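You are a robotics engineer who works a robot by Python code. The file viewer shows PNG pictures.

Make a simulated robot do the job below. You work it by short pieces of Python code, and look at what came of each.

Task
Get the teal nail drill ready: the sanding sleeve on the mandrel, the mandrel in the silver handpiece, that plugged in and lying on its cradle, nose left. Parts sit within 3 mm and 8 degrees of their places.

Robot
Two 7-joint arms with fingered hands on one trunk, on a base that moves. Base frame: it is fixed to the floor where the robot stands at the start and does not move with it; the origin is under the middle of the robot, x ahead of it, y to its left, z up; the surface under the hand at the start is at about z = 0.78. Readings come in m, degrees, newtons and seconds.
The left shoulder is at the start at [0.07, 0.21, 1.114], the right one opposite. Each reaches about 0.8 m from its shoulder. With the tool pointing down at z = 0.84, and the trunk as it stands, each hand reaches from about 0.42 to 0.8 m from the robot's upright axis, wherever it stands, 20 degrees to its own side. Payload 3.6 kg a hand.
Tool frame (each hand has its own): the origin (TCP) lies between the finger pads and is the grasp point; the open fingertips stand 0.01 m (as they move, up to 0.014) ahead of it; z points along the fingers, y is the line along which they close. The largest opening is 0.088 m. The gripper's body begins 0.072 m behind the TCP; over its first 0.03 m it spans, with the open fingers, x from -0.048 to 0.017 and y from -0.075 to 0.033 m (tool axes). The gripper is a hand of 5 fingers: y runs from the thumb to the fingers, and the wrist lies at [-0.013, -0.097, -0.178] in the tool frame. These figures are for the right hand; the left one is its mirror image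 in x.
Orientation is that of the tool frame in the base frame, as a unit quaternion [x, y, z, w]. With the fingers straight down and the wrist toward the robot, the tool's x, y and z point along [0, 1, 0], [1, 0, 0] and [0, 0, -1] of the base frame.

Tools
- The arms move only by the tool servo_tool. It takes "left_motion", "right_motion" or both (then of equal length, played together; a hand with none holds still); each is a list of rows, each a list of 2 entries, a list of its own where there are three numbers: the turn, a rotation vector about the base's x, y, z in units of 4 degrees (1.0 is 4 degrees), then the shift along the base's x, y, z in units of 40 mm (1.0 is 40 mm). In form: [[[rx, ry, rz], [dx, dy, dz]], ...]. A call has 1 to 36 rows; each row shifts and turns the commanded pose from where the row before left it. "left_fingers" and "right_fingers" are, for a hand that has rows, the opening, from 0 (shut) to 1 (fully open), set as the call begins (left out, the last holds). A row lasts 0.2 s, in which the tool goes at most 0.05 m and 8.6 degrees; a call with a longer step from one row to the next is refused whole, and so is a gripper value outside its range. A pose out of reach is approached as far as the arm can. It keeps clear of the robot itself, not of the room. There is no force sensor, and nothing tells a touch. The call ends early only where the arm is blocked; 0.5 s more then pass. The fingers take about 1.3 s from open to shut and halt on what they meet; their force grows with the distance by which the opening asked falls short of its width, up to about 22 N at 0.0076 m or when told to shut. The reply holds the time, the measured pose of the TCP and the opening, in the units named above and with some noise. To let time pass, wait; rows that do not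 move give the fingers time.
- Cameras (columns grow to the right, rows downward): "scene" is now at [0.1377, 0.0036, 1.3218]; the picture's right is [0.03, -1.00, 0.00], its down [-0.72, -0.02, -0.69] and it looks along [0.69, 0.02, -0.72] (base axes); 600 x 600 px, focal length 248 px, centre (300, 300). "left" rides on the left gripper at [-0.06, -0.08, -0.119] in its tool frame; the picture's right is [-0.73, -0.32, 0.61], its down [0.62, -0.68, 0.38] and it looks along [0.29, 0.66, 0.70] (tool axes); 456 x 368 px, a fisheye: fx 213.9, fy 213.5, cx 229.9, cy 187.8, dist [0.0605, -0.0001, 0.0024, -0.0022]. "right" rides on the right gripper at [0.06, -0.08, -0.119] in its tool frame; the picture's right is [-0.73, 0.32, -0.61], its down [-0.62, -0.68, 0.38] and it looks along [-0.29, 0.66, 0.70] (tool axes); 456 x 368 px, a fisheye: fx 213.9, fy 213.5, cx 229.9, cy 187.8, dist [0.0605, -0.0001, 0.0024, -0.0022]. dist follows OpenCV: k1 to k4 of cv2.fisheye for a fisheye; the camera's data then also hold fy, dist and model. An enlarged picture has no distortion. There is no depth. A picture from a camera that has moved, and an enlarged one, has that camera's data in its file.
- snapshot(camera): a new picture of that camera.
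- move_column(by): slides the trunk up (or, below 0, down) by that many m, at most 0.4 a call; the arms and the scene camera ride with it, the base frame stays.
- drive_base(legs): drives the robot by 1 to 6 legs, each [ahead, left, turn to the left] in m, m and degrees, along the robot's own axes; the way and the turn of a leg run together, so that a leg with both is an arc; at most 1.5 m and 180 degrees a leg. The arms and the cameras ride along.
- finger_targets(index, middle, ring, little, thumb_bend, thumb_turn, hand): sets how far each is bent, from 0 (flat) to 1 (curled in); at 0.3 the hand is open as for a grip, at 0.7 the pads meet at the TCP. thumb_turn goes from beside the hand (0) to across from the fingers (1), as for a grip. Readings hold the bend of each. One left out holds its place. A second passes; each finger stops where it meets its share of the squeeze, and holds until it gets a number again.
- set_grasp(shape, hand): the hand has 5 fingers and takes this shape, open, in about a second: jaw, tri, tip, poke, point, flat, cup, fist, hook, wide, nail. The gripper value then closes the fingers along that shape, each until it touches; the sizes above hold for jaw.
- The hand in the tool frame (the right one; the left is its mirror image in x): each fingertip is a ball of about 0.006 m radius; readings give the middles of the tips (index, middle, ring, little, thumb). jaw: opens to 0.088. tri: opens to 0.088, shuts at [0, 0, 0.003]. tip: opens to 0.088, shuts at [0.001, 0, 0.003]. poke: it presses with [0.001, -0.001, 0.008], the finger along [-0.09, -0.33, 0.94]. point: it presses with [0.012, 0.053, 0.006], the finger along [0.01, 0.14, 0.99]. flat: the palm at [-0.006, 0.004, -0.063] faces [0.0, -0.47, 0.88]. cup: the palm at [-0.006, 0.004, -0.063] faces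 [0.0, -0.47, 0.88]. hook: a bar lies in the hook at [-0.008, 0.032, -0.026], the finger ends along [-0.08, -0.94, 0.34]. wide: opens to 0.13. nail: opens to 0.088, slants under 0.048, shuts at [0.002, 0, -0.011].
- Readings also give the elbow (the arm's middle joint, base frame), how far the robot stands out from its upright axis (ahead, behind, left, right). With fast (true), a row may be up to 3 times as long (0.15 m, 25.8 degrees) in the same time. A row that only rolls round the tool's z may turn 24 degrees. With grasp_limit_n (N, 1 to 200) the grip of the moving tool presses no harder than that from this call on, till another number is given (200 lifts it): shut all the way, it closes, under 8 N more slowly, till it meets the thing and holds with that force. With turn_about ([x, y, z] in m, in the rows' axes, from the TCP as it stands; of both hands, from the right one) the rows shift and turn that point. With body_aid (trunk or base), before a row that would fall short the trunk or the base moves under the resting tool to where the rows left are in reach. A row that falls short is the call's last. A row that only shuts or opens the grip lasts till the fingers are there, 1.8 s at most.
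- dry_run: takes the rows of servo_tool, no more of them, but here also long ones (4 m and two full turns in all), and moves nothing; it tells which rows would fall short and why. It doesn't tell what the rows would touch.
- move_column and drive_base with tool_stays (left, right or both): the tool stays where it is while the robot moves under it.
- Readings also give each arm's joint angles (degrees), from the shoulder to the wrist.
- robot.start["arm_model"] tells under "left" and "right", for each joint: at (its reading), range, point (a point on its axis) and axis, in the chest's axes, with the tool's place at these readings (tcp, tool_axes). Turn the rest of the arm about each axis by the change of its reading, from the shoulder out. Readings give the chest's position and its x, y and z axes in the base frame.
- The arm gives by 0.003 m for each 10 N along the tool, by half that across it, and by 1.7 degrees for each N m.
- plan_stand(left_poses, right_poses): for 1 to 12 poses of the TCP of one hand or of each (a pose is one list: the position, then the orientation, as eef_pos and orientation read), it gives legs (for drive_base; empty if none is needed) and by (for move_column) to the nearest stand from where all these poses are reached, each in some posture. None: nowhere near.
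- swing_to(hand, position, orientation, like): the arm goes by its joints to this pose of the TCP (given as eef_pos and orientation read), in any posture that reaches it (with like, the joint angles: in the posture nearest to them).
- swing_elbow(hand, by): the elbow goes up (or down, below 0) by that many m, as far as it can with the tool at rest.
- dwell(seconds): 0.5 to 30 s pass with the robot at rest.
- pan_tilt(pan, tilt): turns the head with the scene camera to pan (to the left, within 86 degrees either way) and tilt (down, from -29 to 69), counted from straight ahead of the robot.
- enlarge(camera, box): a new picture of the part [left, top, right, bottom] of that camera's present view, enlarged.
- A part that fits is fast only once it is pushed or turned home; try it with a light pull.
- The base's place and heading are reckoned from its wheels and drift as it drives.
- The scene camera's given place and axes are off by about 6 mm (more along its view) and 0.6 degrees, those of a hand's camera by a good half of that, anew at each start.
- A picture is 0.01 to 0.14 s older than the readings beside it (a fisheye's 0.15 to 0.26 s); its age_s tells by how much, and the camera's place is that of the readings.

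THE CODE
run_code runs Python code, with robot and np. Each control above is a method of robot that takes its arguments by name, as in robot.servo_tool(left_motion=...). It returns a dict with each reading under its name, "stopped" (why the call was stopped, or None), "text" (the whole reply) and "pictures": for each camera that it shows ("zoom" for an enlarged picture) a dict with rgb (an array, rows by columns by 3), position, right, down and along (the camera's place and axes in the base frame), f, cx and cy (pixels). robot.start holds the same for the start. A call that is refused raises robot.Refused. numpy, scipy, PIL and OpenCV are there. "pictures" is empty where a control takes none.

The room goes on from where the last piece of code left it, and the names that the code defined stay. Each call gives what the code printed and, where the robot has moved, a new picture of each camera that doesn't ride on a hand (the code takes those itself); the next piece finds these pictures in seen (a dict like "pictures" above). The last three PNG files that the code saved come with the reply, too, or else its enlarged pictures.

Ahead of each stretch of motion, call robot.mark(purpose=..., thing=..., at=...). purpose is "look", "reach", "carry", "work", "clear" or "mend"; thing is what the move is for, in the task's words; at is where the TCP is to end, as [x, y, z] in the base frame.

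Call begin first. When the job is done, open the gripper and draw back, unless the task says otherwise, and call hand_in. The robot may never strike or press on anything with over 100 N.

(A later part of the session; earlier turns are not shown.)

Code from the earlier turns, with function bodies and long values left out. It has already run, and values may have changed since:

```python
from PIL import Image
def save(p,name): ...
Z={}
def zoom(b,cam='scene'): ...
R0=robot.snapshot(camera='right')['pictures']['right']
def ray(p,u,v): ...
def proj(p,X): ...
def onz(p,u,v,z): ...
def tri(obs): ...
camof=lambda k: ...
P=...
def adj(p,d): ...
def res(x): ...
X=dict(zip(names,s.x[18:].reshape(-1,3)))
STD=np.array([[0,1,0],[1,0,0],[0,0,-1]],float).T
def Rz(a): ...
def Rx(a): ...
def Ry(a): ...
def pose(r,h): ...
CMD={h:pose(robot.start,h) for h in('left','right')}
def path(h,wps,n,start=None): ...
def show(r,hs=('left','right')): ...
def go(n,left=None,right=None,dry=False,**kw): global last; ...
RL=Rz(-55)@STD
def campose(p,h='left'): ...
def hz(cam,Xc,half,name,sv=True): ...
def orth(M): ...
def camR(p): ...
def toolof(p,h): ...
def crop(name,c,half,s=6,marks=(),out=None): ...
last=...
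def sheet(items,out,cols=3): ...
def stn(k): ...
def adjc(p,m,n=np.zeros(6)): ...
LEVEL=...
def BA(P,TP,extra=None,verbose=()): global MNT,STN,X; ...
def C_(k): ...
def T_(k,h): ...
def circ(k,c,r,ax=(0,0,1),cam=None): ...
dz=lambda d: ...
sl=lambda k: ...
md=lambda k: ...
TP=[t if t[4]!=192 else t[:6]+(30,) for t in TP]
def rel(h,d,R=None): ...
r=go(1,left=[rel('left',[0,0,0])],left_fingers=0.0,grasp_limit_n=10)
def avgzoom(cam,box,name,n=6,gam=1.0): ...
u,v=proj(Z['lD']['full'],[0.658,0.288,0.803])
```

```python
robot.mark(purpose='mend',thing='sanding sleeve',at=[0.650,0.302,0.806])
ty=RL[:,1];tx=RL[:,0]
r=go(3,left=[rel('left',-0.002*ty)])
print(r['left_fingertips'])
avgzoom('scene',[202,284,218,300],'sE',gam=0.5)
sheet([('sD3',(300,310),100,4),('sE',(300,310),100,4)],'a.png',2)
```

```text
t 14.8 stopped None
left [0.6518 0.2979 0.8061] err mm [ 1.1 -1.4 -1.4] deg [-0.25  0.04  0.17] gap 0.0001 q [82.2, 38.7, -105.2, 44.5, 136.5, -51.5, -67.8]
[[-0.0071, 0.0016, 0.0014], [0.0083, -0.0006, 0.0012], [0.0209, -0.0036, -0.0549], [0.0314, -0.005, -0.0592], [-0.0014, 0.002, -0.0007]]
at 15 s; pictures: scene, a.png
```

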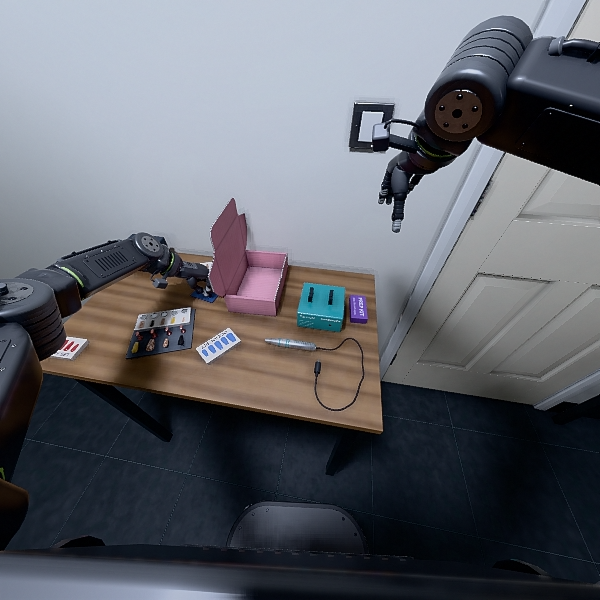

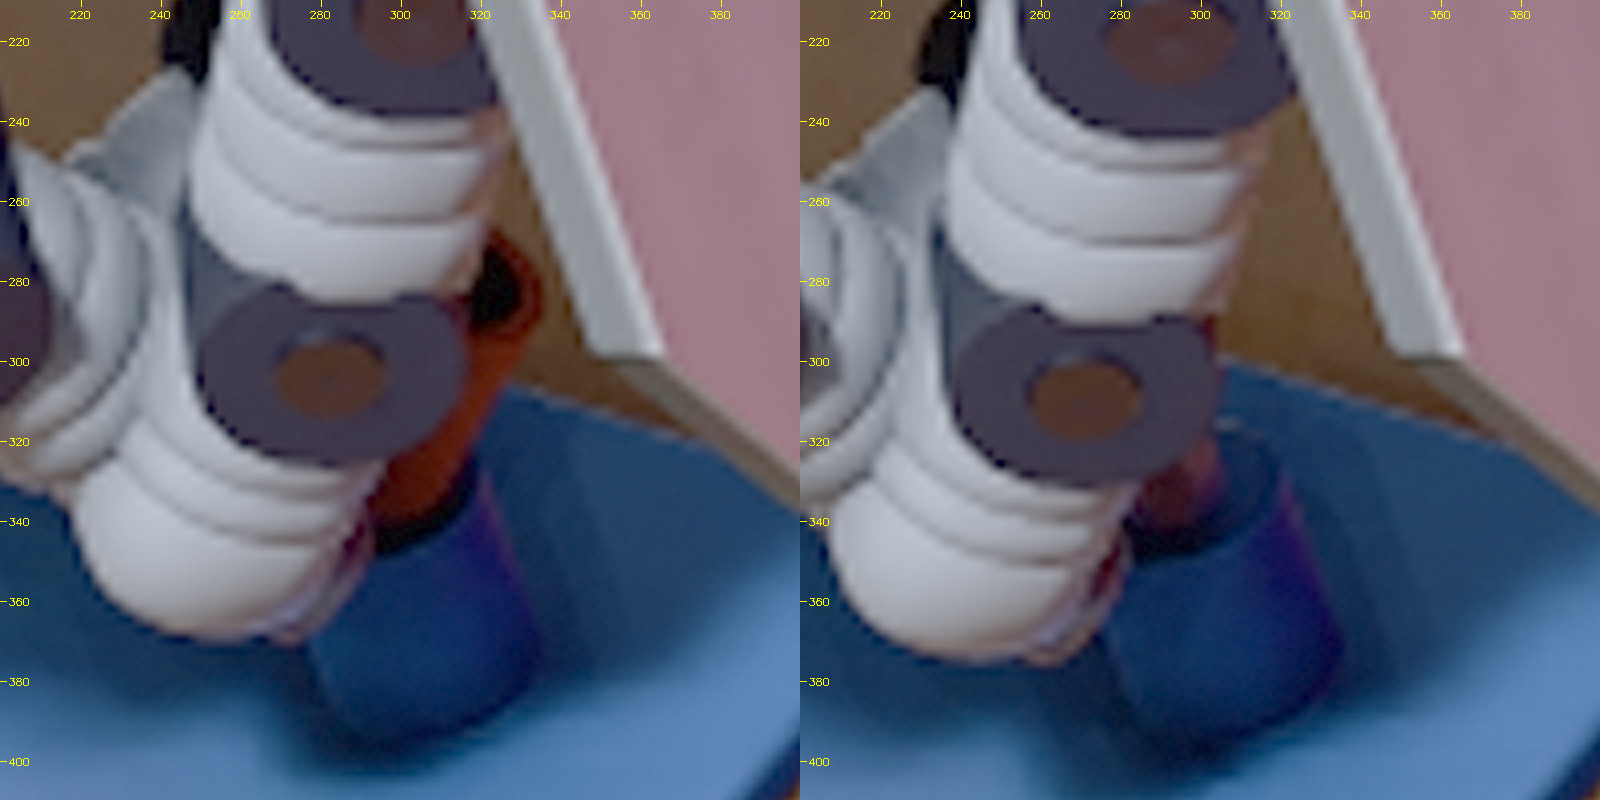

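```python
r=go(4,left=[rel('left',-0.0025*ty)])
avgzoom('scene',[202,284,218,300],'sF',gam=0.5)
sheet([('sE',(300,310),100,4),('sF',(300,310),100,4)],'a.png',2)
```

```text
t 16.2 stopped None
left [0.6515 0.3014 0.8064] err mm [ 2.3  0.  -1.1] deg [-0.25  0.04  0.17] gap 0.0001 q [82.1, 39.2, -105.1, 44.9, 136.4, -51.5, -67.9]
at 16 s; pictures: scene, a.png
```

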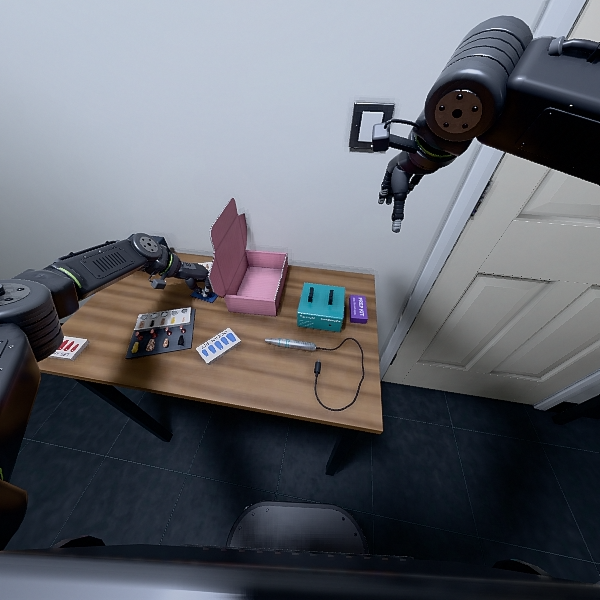

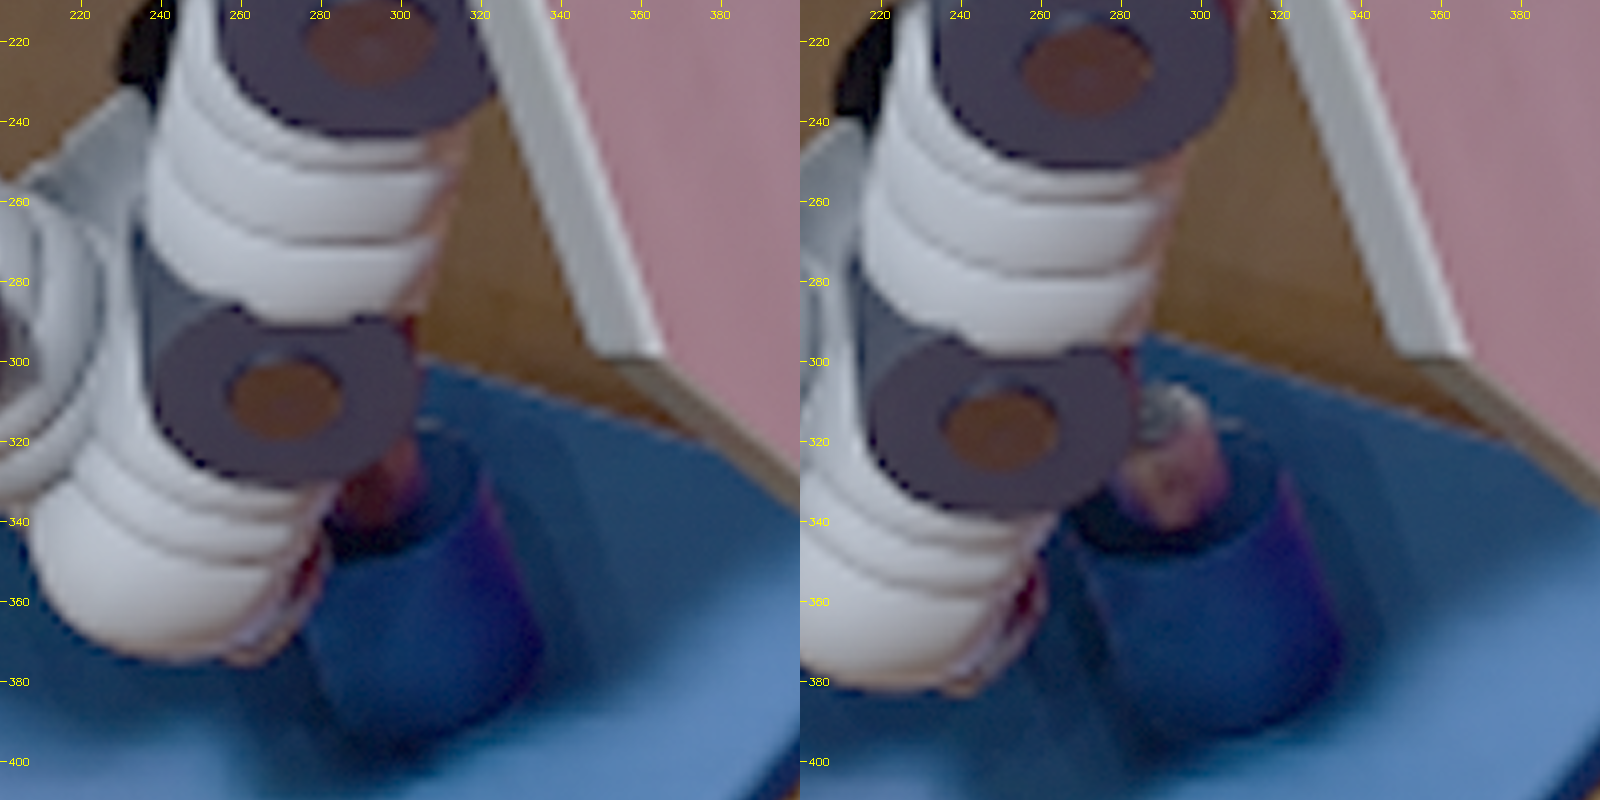

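```python
avgzoom('scene',[180,268,235,323],'sF2',n=3,gam=0.7);save(Z['sF2'],'a.png')
avgzoom('left',[170,140,320,290],'lF',n=3,gam=0.6);crop('lF',(228,228),228,2,out='b.png')
p=robot.snapshot(camera='left')['pictures']['left'];Image.fromarray(p['rgb']).resize((912,736),Image.BICUBIC).save('c.png')
print(last['left_fingertips'])
```

```text
[[-0.0071, 0.0016, 0.0014], [0.0083, -0.0006, 0.0012], [0.0209, -0.0036, -0.0549], [0.0314, -0.005, -0.0592], [-0.0014, 0.002, -0.0007]]
at 16 s; pictures: a.png, b.png, c.png
```

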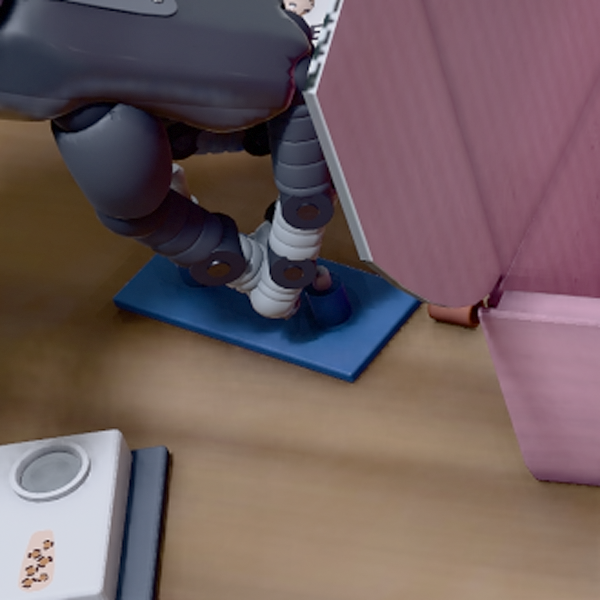

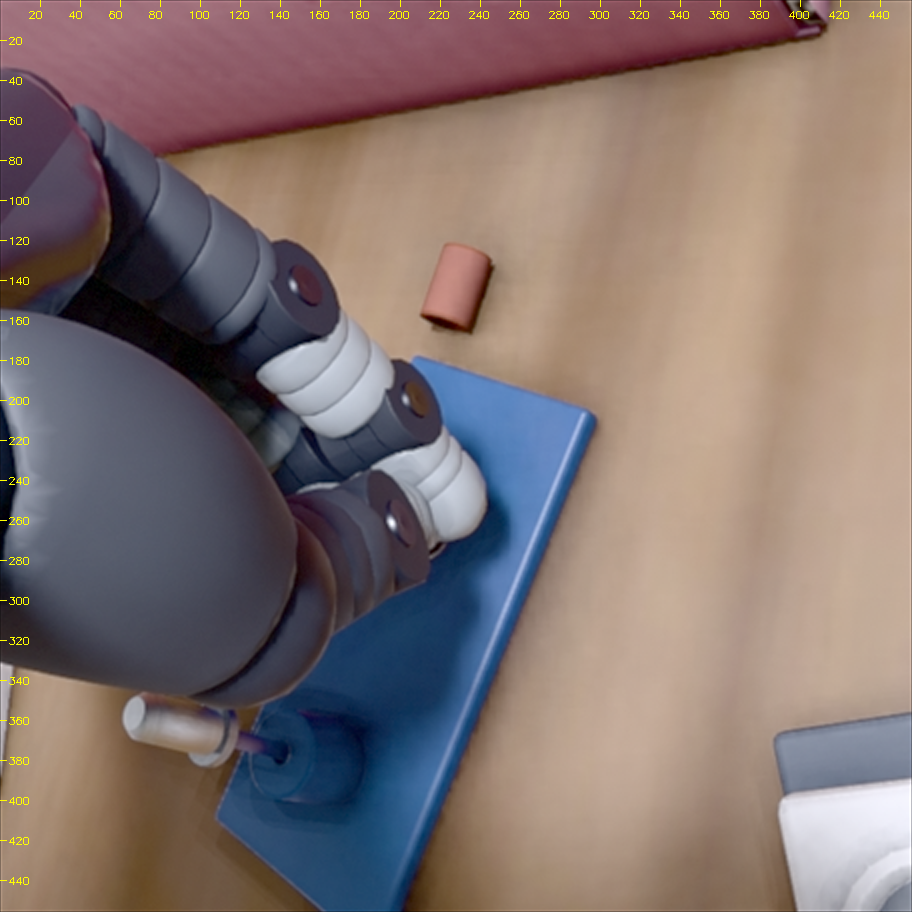

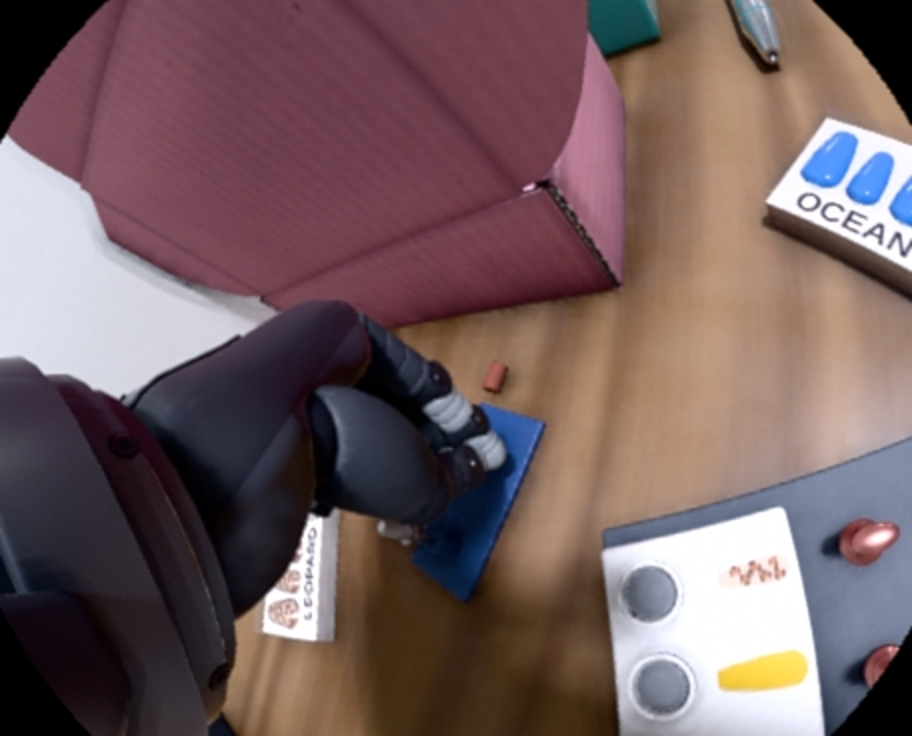

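```python
u,v=proj(Z['sD']['full'],[0.665,0.255,0.784]);avgzoom('scene',[int(u)-8,int(v)-8,int(u)+8,int(v)+8],'sF3',n=4,gam=0.7)
avgzoom('left',[222,165,278,221],'lF2',n=3,gam=0.8)
sheet([('sF3',(300,300),120,4),('lF2',(228,228),160,3)],'a.png',2)
print(onz(C_('lF'),228,143,.7843),onz(C_('sF2'),453,314,.7843))
print('box foot',onz(C_('lF'),85,76,.780),onz(C_('lF'),408,16,.780))
for q in[(208,178),(297,207),(109,408)]:print('plate',onz(C_('lF'),*q,.7833))
print('mandrel',onz(C_('lF'),67,359,.8227))
# curled ring finger joints in the tri shape
p,R=T_('lB6','left')
for q in[(205,42),(322,8)]:
    o,d=ray(C_('sB2'),*q);o=R.T@(o-p);d=R.T@d
    print([o+d*(x-o[0])/d[0] for x in(0.015,0.028)])
```

```text
[0.6634 0.254  0.7843] [0.6614 0.2562 0.7843]
box foot [0.7531 0.2065 0.78  ] [0.6068 0.2184 0.78  ]
plate [0.6704 0.2654 0.7833]
plate [0.6366 0.2773 0.7833]
plate [0.696  0.3393 0.7833]
mandrel [0.6752 0.3277 0.8227]
[array([ 0.015 ,  0.0005, -0.0331]), array([ 0.028 ,  0.0016, -0.0232])]
[array([ 0.015 ,  0.0209, -0.0316]), array([ 0.028 ,  0.0225, -0.0217])]
at 16 s; pictures: a.png
```

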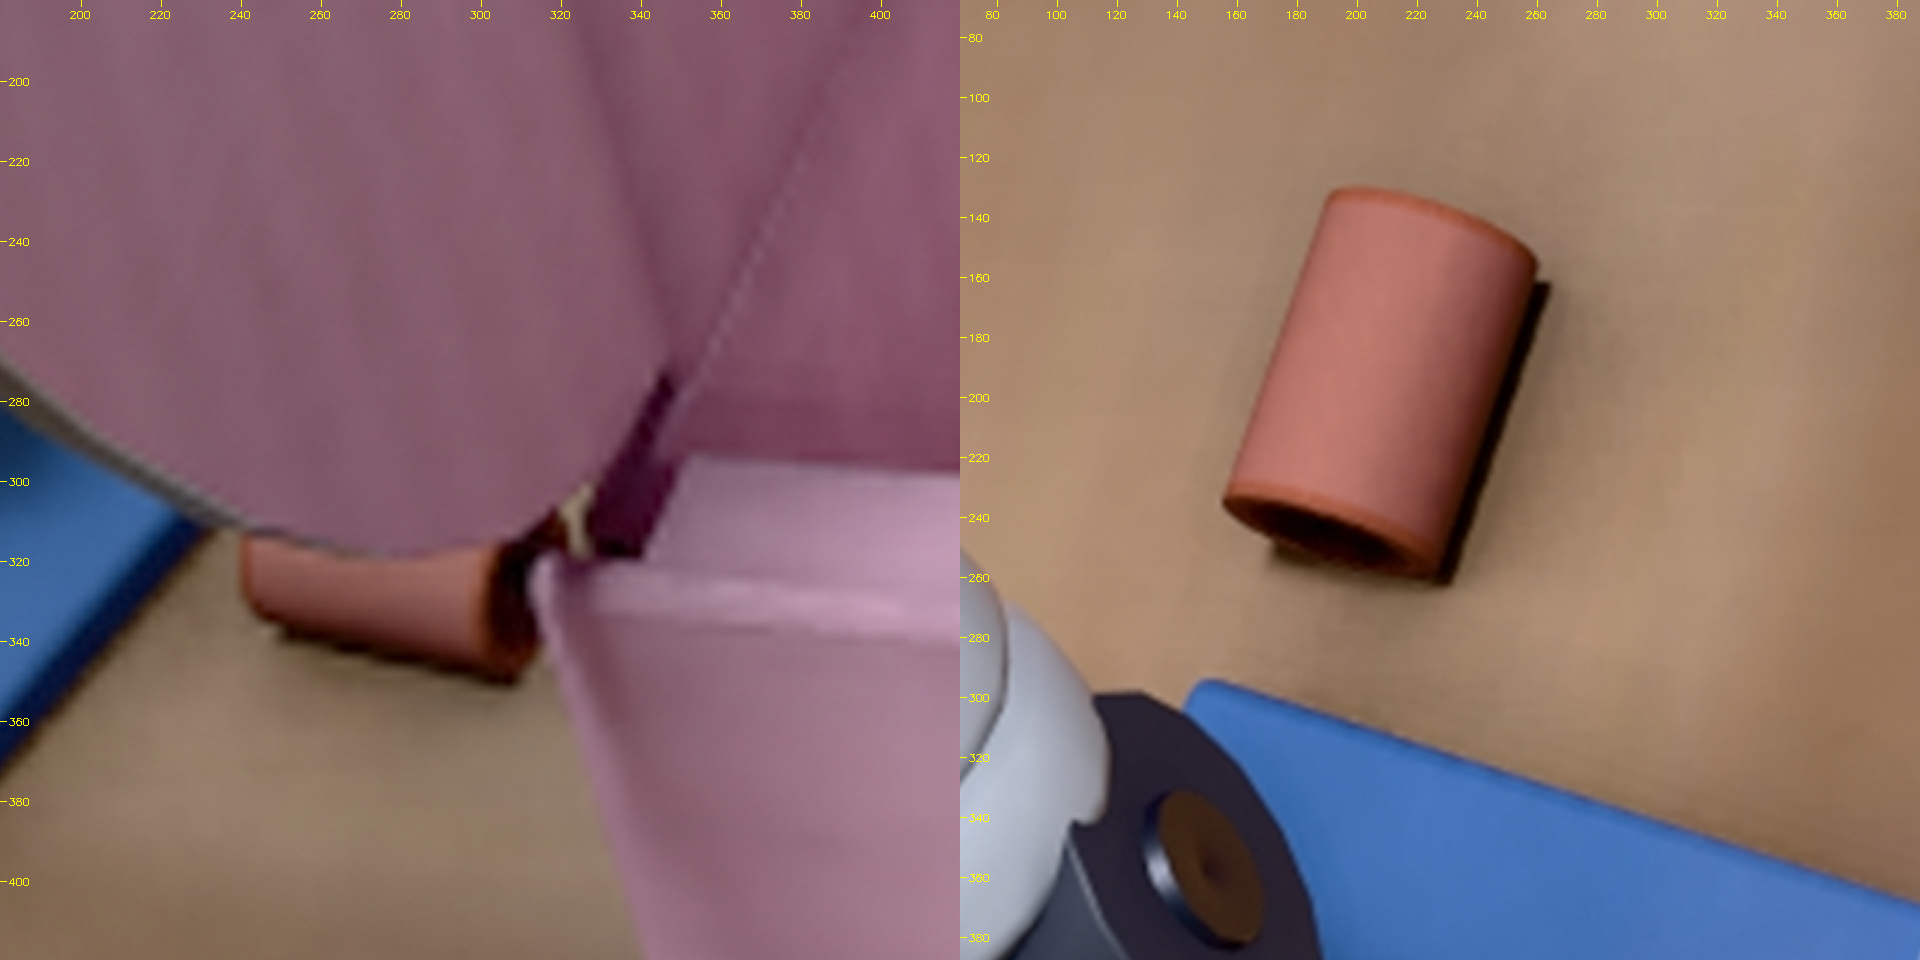

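```python
z=avgzoom('scene',[110,220,230,310],'sH',n=2,gam=0.6)
p,R=toolof(Z['lF'],'left');C=C_('sH')
cp=C_('lF')['position']
mk=[proj(C,cp),proj(C,p),proj(C,p+R@[0.013,-0.097,-0.178])]+[np.array([proj(C,cp),proj(C,cp+0.02*R[:,i])]) for i in range(3)]
crop('sH',(300,300),300,2,marks=mk,out='a.png')
z=avgzoom('scene',[360,95,460,195],'sH2',n=2,gam=0.6)
pr,Rr=toolof(R0,'right');C=C_('sH2');cp=R0['position']
mk=[proj(C,cp)]+[np.array([proj(C,cp),proj(C,cp+0.02*Rr[:,i])]) for i in range(3)]
crop('sH2',(300,300),300,2,marks=mk,out='b.png')
```

```text
at 16 s; pictures: a.png, b.png
```

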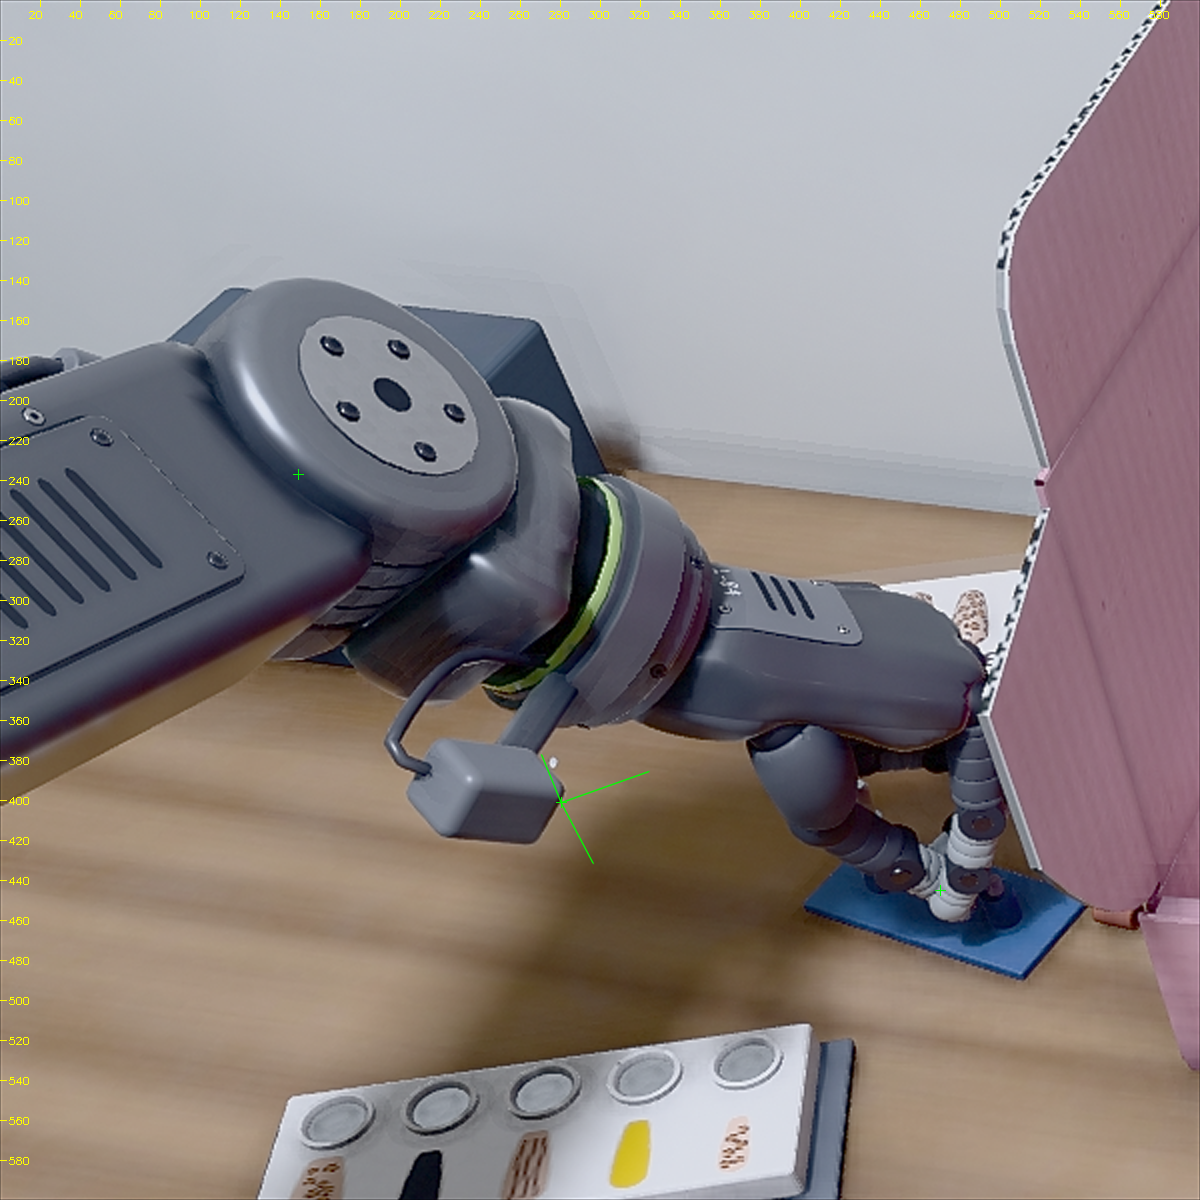

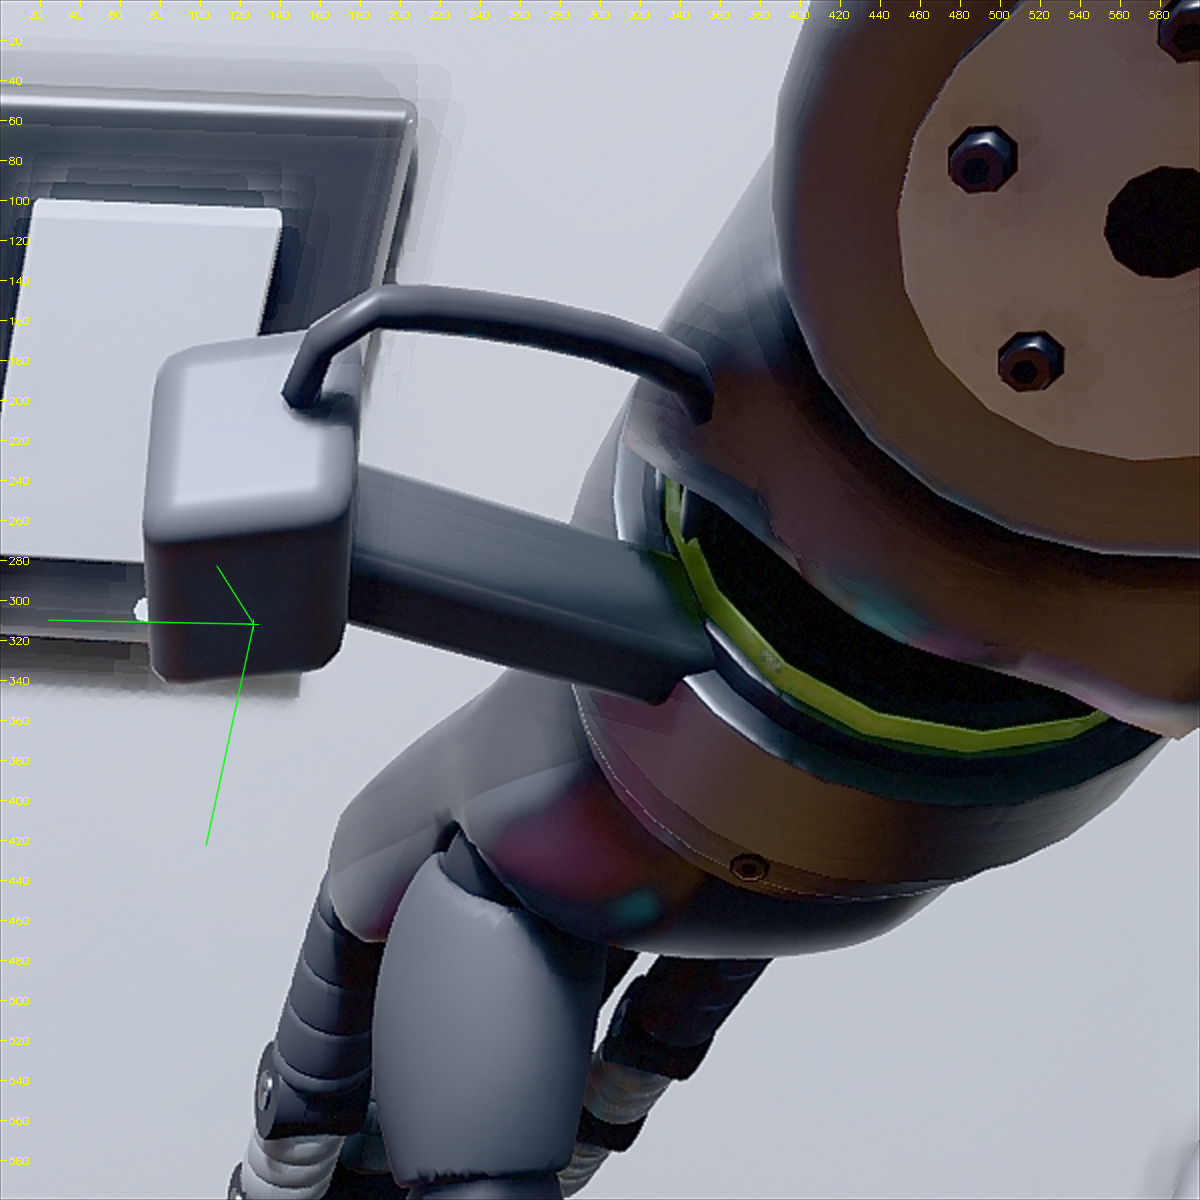

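```python
a_=onz(C_('lF2'),192,246,.7843);b_=onz(C_('lF2'),225,145,.7843)
e1=[onz(C_('lF2'),*q,.7843) for q in[(156,234),(191,134)]];e2=[onz(C_('lF2'),*q,.7843) for q in[(227,258),(260,157)]]
for e in(e1,e2):d=e[0]-e[1];print(np.degrees(np.arctan2(d[1],d[0])),np.linalg.norm(d))
print(np.mean(e1+e2,0))
RP=Rz(-20)@Rx(-26)@STD;print(RP)
CMD['left']=(np.array([0.6510,0.3008,0.8062]),RL)
go(12,left=[(np.array([0.651,0.301,0.835]),RL),(np.array([0.658,0.28,0.85]),RP),(np.array([0.6634,0.254,0.789]),RP)],dry=True)
robot.mark(purpose='mend',thing='sanding sleeve',at=[0.6634,0.254,0.789])
r=go(8,left=[(np.array([0.650,0.302,0.832]),RL),(np.array([0.655,0.285,0.852]),RP)])
last=r=robot.set_grasp(shape='tip',hand='left');print(r['left_fingertips'],r['left_bend'])
hz('left',[0.6634,0.27,0.80],70,'lG')
```

```text
76.31260113350835 0.012630523415919711
77.09535526732108 0.012182716664353364
[0.6635 0.2542 0.7843]
[[ 0.3074  0.9397 -0.1499]
 [ 0.8446 -0.342  -0.4119]
 [-0.4384  0.     -0.8988]]
every row is in reach
left fingertips at the last pose, as now bent (base frame): [[0.66, 0.248, 0.791], [0.664, 0.261, 0.785], [0.674, 0.296, 0.83], [0.676, 0.307, 0.829], [0.664, 0.254, 0.791]]
t 18.2 stopped None
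left [0.6531 0.2842 0.8527] err mm [-1.9 -0.8  0.7] deg [-0.16 -0.01 -0.06] gap 0.0001 q [84.8, 44.3, -104.6, 51.5, 140.2, -46.7, -27.0]
[[-0.0009, 0.0466, 0.0023], [0.0069, -0.0049, -0.0381], [0.0212, -0.0055, -0.0489], [0.0309, -0.0076, -0.0538], [-0.0001, -0.0478, 0.002]] [0.32, 0.92, 0.97, 0.98, 0.32, 0.98]
at 19 s; pictures: scene, lG.png
```

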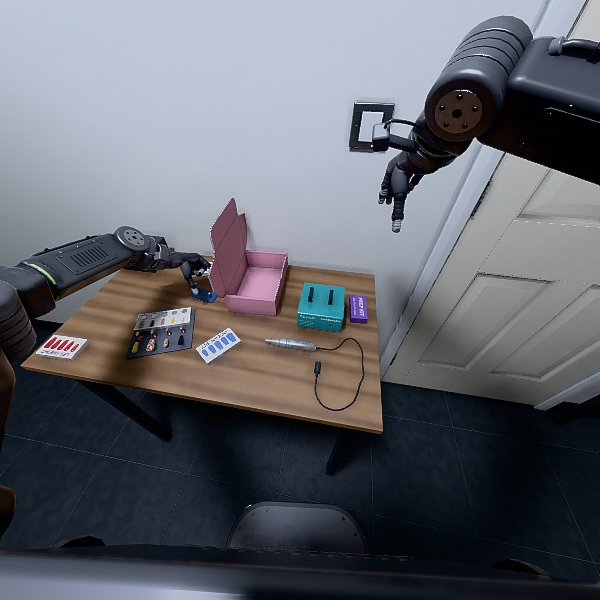

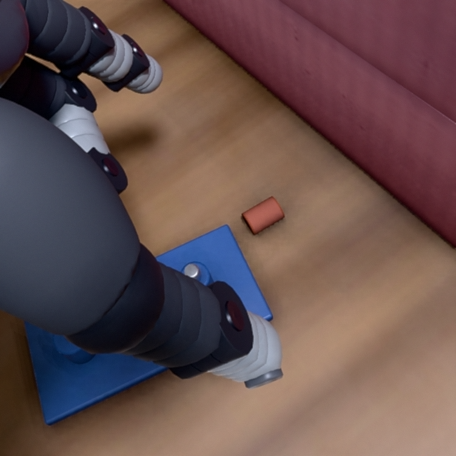

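```python
RP=Rz(-13.3)@Rx(-26)@STD
ax=np.array([np.cos(np.radians(76.7)),np.sin(np.radians(76.7)),0]);SL=np.array([0.6635,0.2542,0.7845])
G=SL+0.0025*ax;G[2]=0.790
CMD['left']=(np.array([0.6540,0.2846,0.8523]),CMD['left'][1])
r=go(7,left=[(G+[0,0,0.014],RP)],left_fingers=0.22)
print(r['left_fingertips'])
z=hz('left',G+[0,0,0.003],36,'lH');print(toolof(z,'left')[0])
z=hz('left',G+[0,0.02,0.003],90,'lH2')
z=hz('scene',G+[0,0.03,0.02],25,'sH')
```

```text
t 21.2 stopped None
left [0.6625 0.2573 0.8038] err mm [-1.6  0.7 -0.2] deg [-0.3   0.28 -0.09] gap 0.0201 q [80.3, 41.3, -105.6, 53.1, 137.8, -35.7, -19.8]
[[0.0003, 0.0147, 0.0034], [0.0078, -0.0036, -0.0398], [0.0209, -0.0064, -0.046], [0.0311, -0.0068, -0.0519], [-0.0001, -0.0141, 0.0024]]
[0.6612 0.2571 0.8059]
at 21 s; pictures: scene, lH.png, lH2.png, sH.png
```

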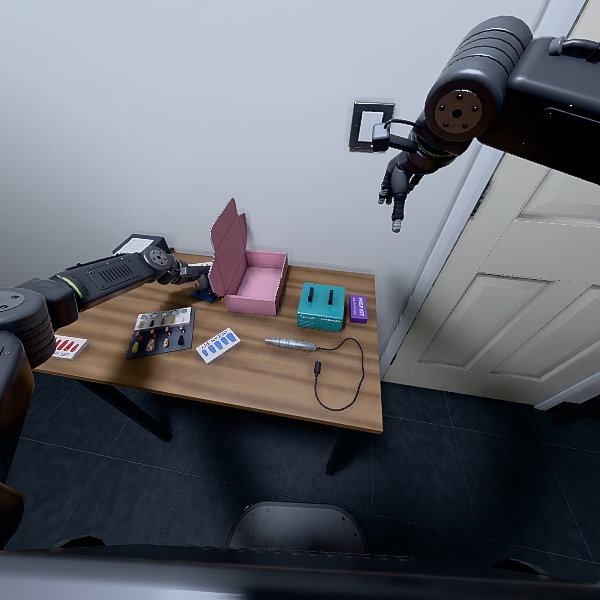

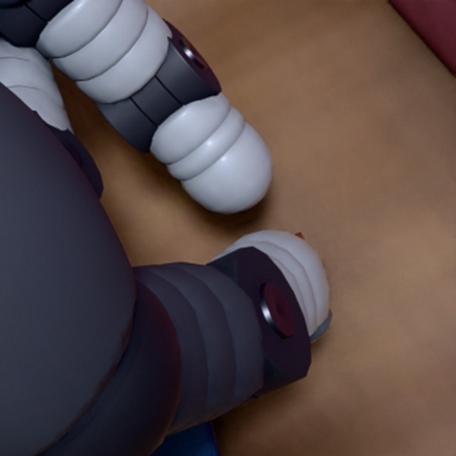

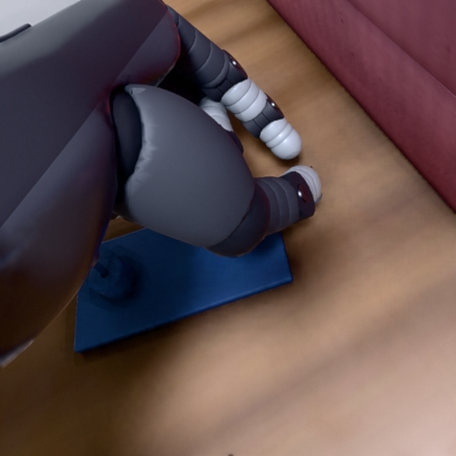

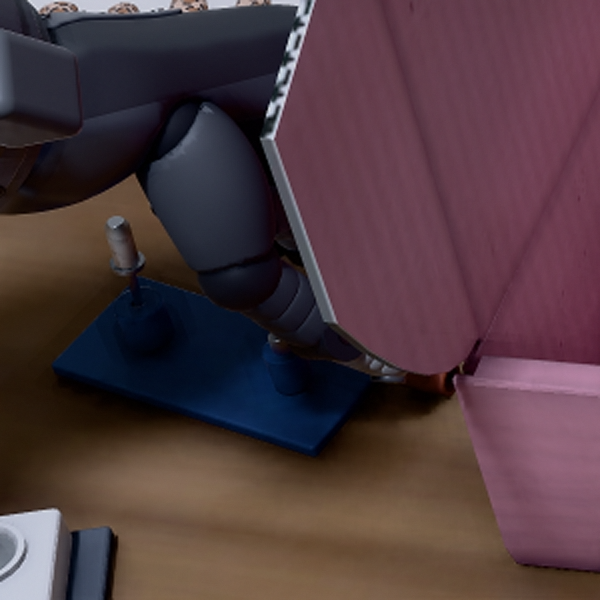

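```python
P['q1']=[('lG',47,422),('lH2',76,350),('sH',53,365),('sF2',114,303)]
P['q2']=[('lF',296,207),('lG',272,317),('lH2',292,279),('sH',316,449),('sF2',353,375)]
P['q3']=[('lF',208,178),('lG',226,224),('sF2',421,300)]
P['slv']=[('lF2',208,196,1.0),('lG',263.3,215.3,0.7)]
P['mtop2']=[('lF',67,359,0.7),('sH',116,222.5,0.7)]
LEVEL+=[('q1','pl1'),('q2','pl2'),('q3','pl3')]
TP+=[('lH','left',np.array([0.0003,0.0147,0.0034]),'lH',229,169,4),('lG','left',np.array([-0.0009,0.0466,0.0023]),'lG',143,74,3)]
ex=lambda X:[(X['slv'][2]-X['pl3'][2]-0.00125)/0.0005]
BA(P,TP,extra=ex,verbose=['q1','q2','q3','slv','mtop2','mtop'])
p,R=T_('lH','left');print(p,R.T@(X['slv']-p),X['slv']-p)
SL=X['slv']
crop('lH',(260,240),110,4,marks=[circ('lH',SL+s*0.0063*ax,0.00425,ax) for s in(-1,1)]+[proj(C_('lH'),p+R@np.array(last['left_fingertips'][i])) for i in(0,4)],out='a.png')
```

```text
cost 45.74328866207084 363
scene [-0.2 -5.2 -0.4] [-0.14  0.33 -0.55]
left [-3.  -3.2  1.2] [ 0.4  -0.32  0.12]
right [ 1.8 -0.5  0.1] [ 0.05  0.16 -0.11]
left [0.3468 0.201  1.2012] [ 0.3 -0.1 -0. ] [ 0.01 -0.03 -0.02]
left [0.5062 0.348  1.0104] [ 0.2  0.2 -0.1] [ 0.01 -0.01  0.  ]
left [0.5539 0.3315 0.9254] [ 0.3  1.1 -0.3] [0.02 0.   0.02]
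left [0.5563 0.327  0.9562] [ 0.1 -0.2  0.3] [-0.01 -0.01 -0.01]
left [0.5615 0.3246 0.9245] [-0.8  0.2 -0.5] [ 0.02  0.03 -0.01]
left [0.5767 0.3117 0.9853] [-0.1 -0.8  0.4] [-0.02  0.   -0.  ]
left [0.5837 0.2746 0.9395] [-0.2 -0.1  0. ] [-0.    0.01  0.  ]
right [ 0.476  -0.0806  1.2413] [ 0.1 -0.1  0.1] [-0.01 -0.01  0.  ]
scene [0.1377 0.0036 1.3218] [ 0.1 -0.1  0. ] [ 0.01  0.01 -0.  ]
scene [0.1389 0.0033 1.3237] [-0.  0. -0.] [-0.01  0.    0.  ]
scene [0.1389 0.0034 1.3237] [-0.   0.1 -0.1] [-0.    0.02  0.  ]
scene [0.1389 0.0035 1.3237] [ 0.1 -0.   0.1] [ 0.   -0.03 -0.01]
scene [0.139  0.0034 1.3234] [-0.1 -0.   0.1] [-0.01  0.01  0.01]
q1 [0.6633 0.3523 0.7838] [[-0.8, 0.6], [-0.1, 0.4], [1.0, 0.2], [0.3, -0.2]]
q2 [0.6378 0.2781 0.7835] [[-1.5, -1.0], [0.4, -1.8], [0.4, -0.3], [-1.1, -0.2], [-1.6, 3.8]]
q3 [0.6703 0.2672 0.7837] [[0.4, 1.5], [1.2, 1.4], [1.1, -4.7]]
slv [0.6634 0.2559 0.7851] [[0.1, 0.1], [-0.0, -0.2]]
mtop2 [0.6756 0.3288 0.8228] [[-0.0, -0.0], [0.0, 0.0]]
mtop [0.6716 0.3357 0.8231] [[0.1, 0.0], [-0.0, 0.1], [-0.1, -0.3]]
lB6 [-1.9 -0.1] lB6 [6.5 3.5] sB2 [ 0.6 -2.8] sB2 [-0.1  4.5] sB2 [-18.    3.7] lH [-10.1 -27.6] lG [-5.2 -0.1] 
[0.661  0.257  0.8059] [0.0088 0.0027 0.0189] [ 0.0024 -0.0011 -0.0208]
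at 21 s; pictures: a.png
```

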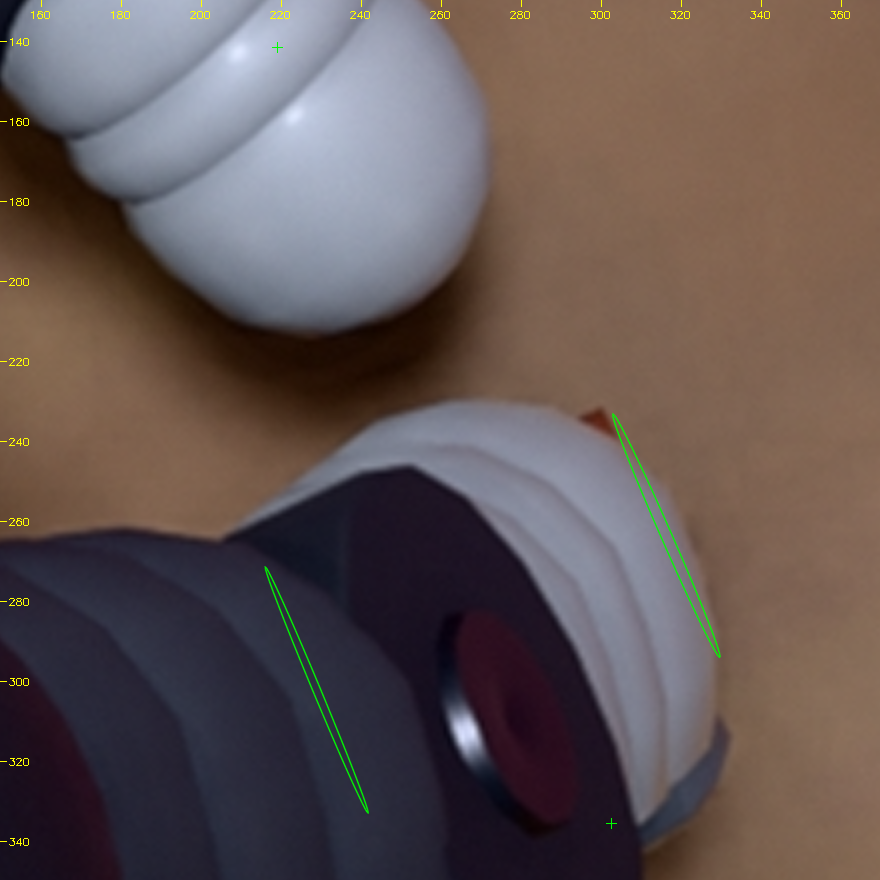

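```python
last=r=robot.dwell(seconds=0.5);print(r['left_fingertips'],r['left_finger_gap'],r['left_bend'],r['left_eef_pos'])
z=hz('left',G+[0,0,0.003],36,'lI',sv=False)
p,R=toolof(z,'left');print(p)
p,R=T_('lI','left')
t=np.linspace(0,2*np.pi,30)
def ball(k,c,r):
    C=C_(k);return circ(k,c,r,c-C['position'])
crop('lI',(228,228),228,2,marks=[circ('lI',SL+s*0.0063*ax,0.00425,ax) for s in(-1,1)]+[ball('lI',p+R@np.array(last['left_fingertips'][i]),0.006) for i in(0,4)],out='a.png')
p,R=T_('lC','left')
crop('lC',(228,228),228,2,marks=[ball('lC',p+R@np.array(Z['lC']['st']['left_fingertips'][i]),0.006) for i in(0,1,4)],out='b.png')
```

```text
[[0.0008, 0.016, 0.0039], [0.0078, -0.0036, -0.0398], [0.0209, -0.0064, -0.046], [0.0311, -0.0068, -0.0519], [0.0001, -0.0161, 0.0032]] 0.018 [0.6, 0.93, 0.95, 0.96, 0.62, 1.0] [0.6624, 0.2573, 0.8038]
[0.6611 0.2571 0.8058]
at 22 s; pictures: scene, a.png, b.png
```

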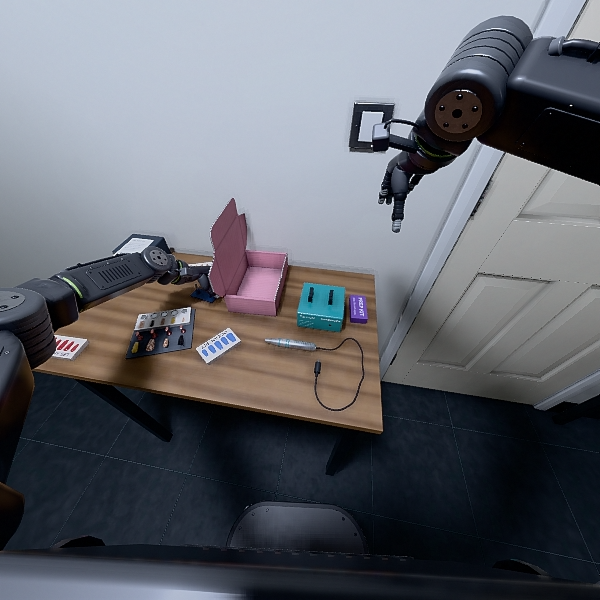

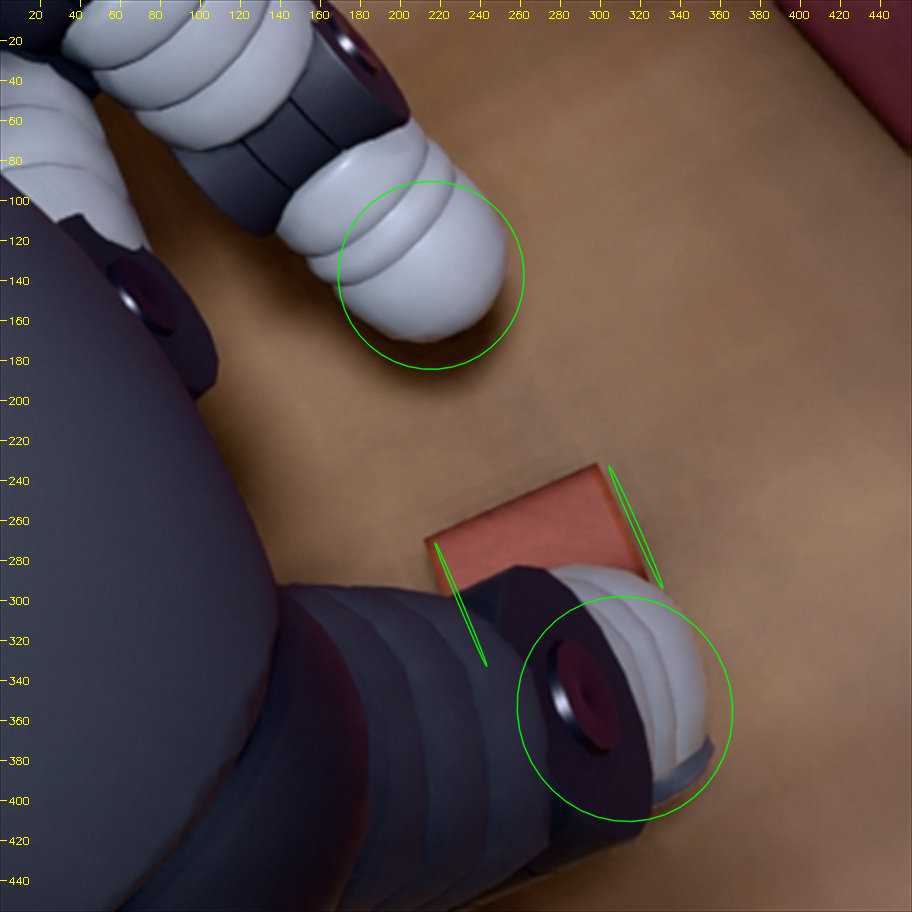

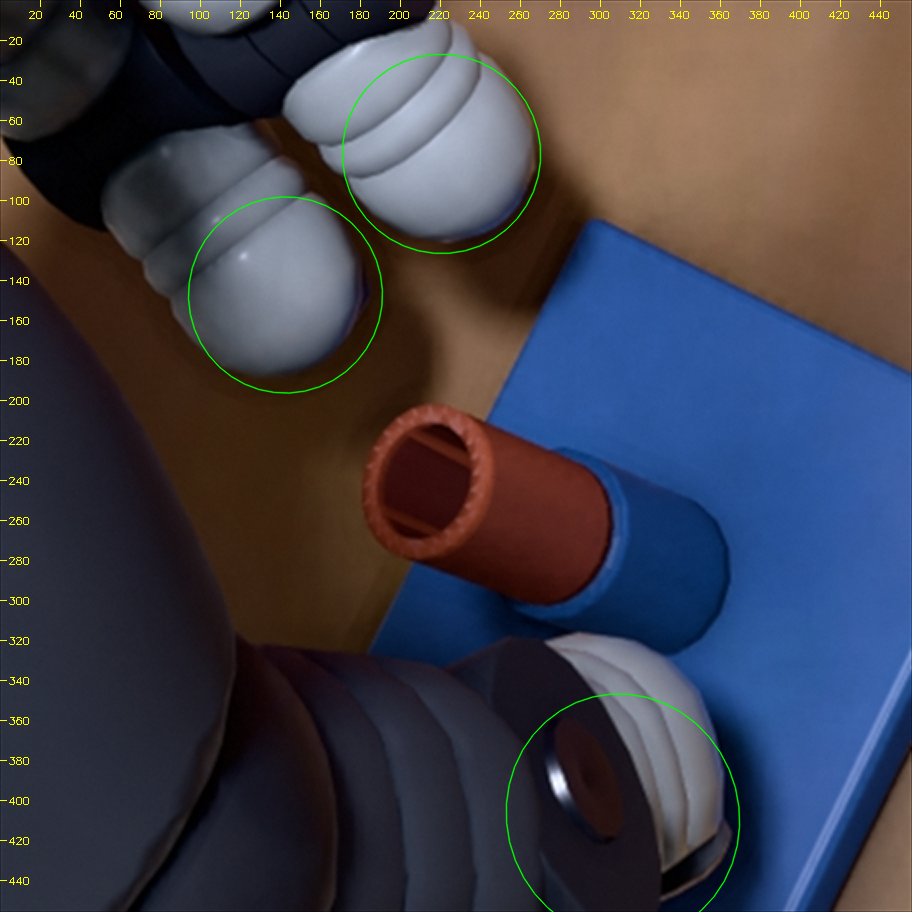

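```python
TP=[t for t in TP if t[3]!='lH']
r=go(4,left=[rel('left',[0.0015,0.0018,-0.0153])])
last=robot.dwell(seconds=0.5)
def lookS(name):
    z=hz('left',G+[0,0,0.003],36,name,sv=False);z2=hz('left',G+[-0.01,0.04,0.0],80,name+'w',sv=False)
    p,R=T_(name,'left');print(p,last['left_eef_pos'],last['left_fingertips'],last['left_finger_gap'])
    sheet([(name,(228,228),228,2,[circ(name,SL+s*0.0063*ax,0.00425,ax) for s in(-1,1)]+[ball(name,p+R@np.array(last['left_fingertips'][i]),0.006) for i in(0,4)]),
           (name+'w',(228,228),228,2,[proj(C_(name+'w'),X[q]) for q in('q1','q2','q3','mtop2')])],'a.png',2)
lookS('lJ');hz('scene',G+[0,0.03,0.02],25,'sJ')
```

```text
t 22.9 stopped None
left [0.6624 0.2592 0.7913] err mm [-3.2  0.8  2.6] deg [-0.29  0.31  0.07] gap 0.0181 q [77.4, 39.6, -103.3, 49.0, 138.6, -36.6, -22.7]
[0.6635 0.261  0.7905] [0.6624, 0.2592, 0.7912] [[0.0008, 0.016, 0.0039], [0.0078, -0.0036, -0.0398], [0.0209, -0.0064, -0.046], [0.0311, -0.0068, -0.0519], [-0.0002, -0.0164, 0.0013]] 0.0193
at 23 s; pictures: scene, a.png, sJ.png
```

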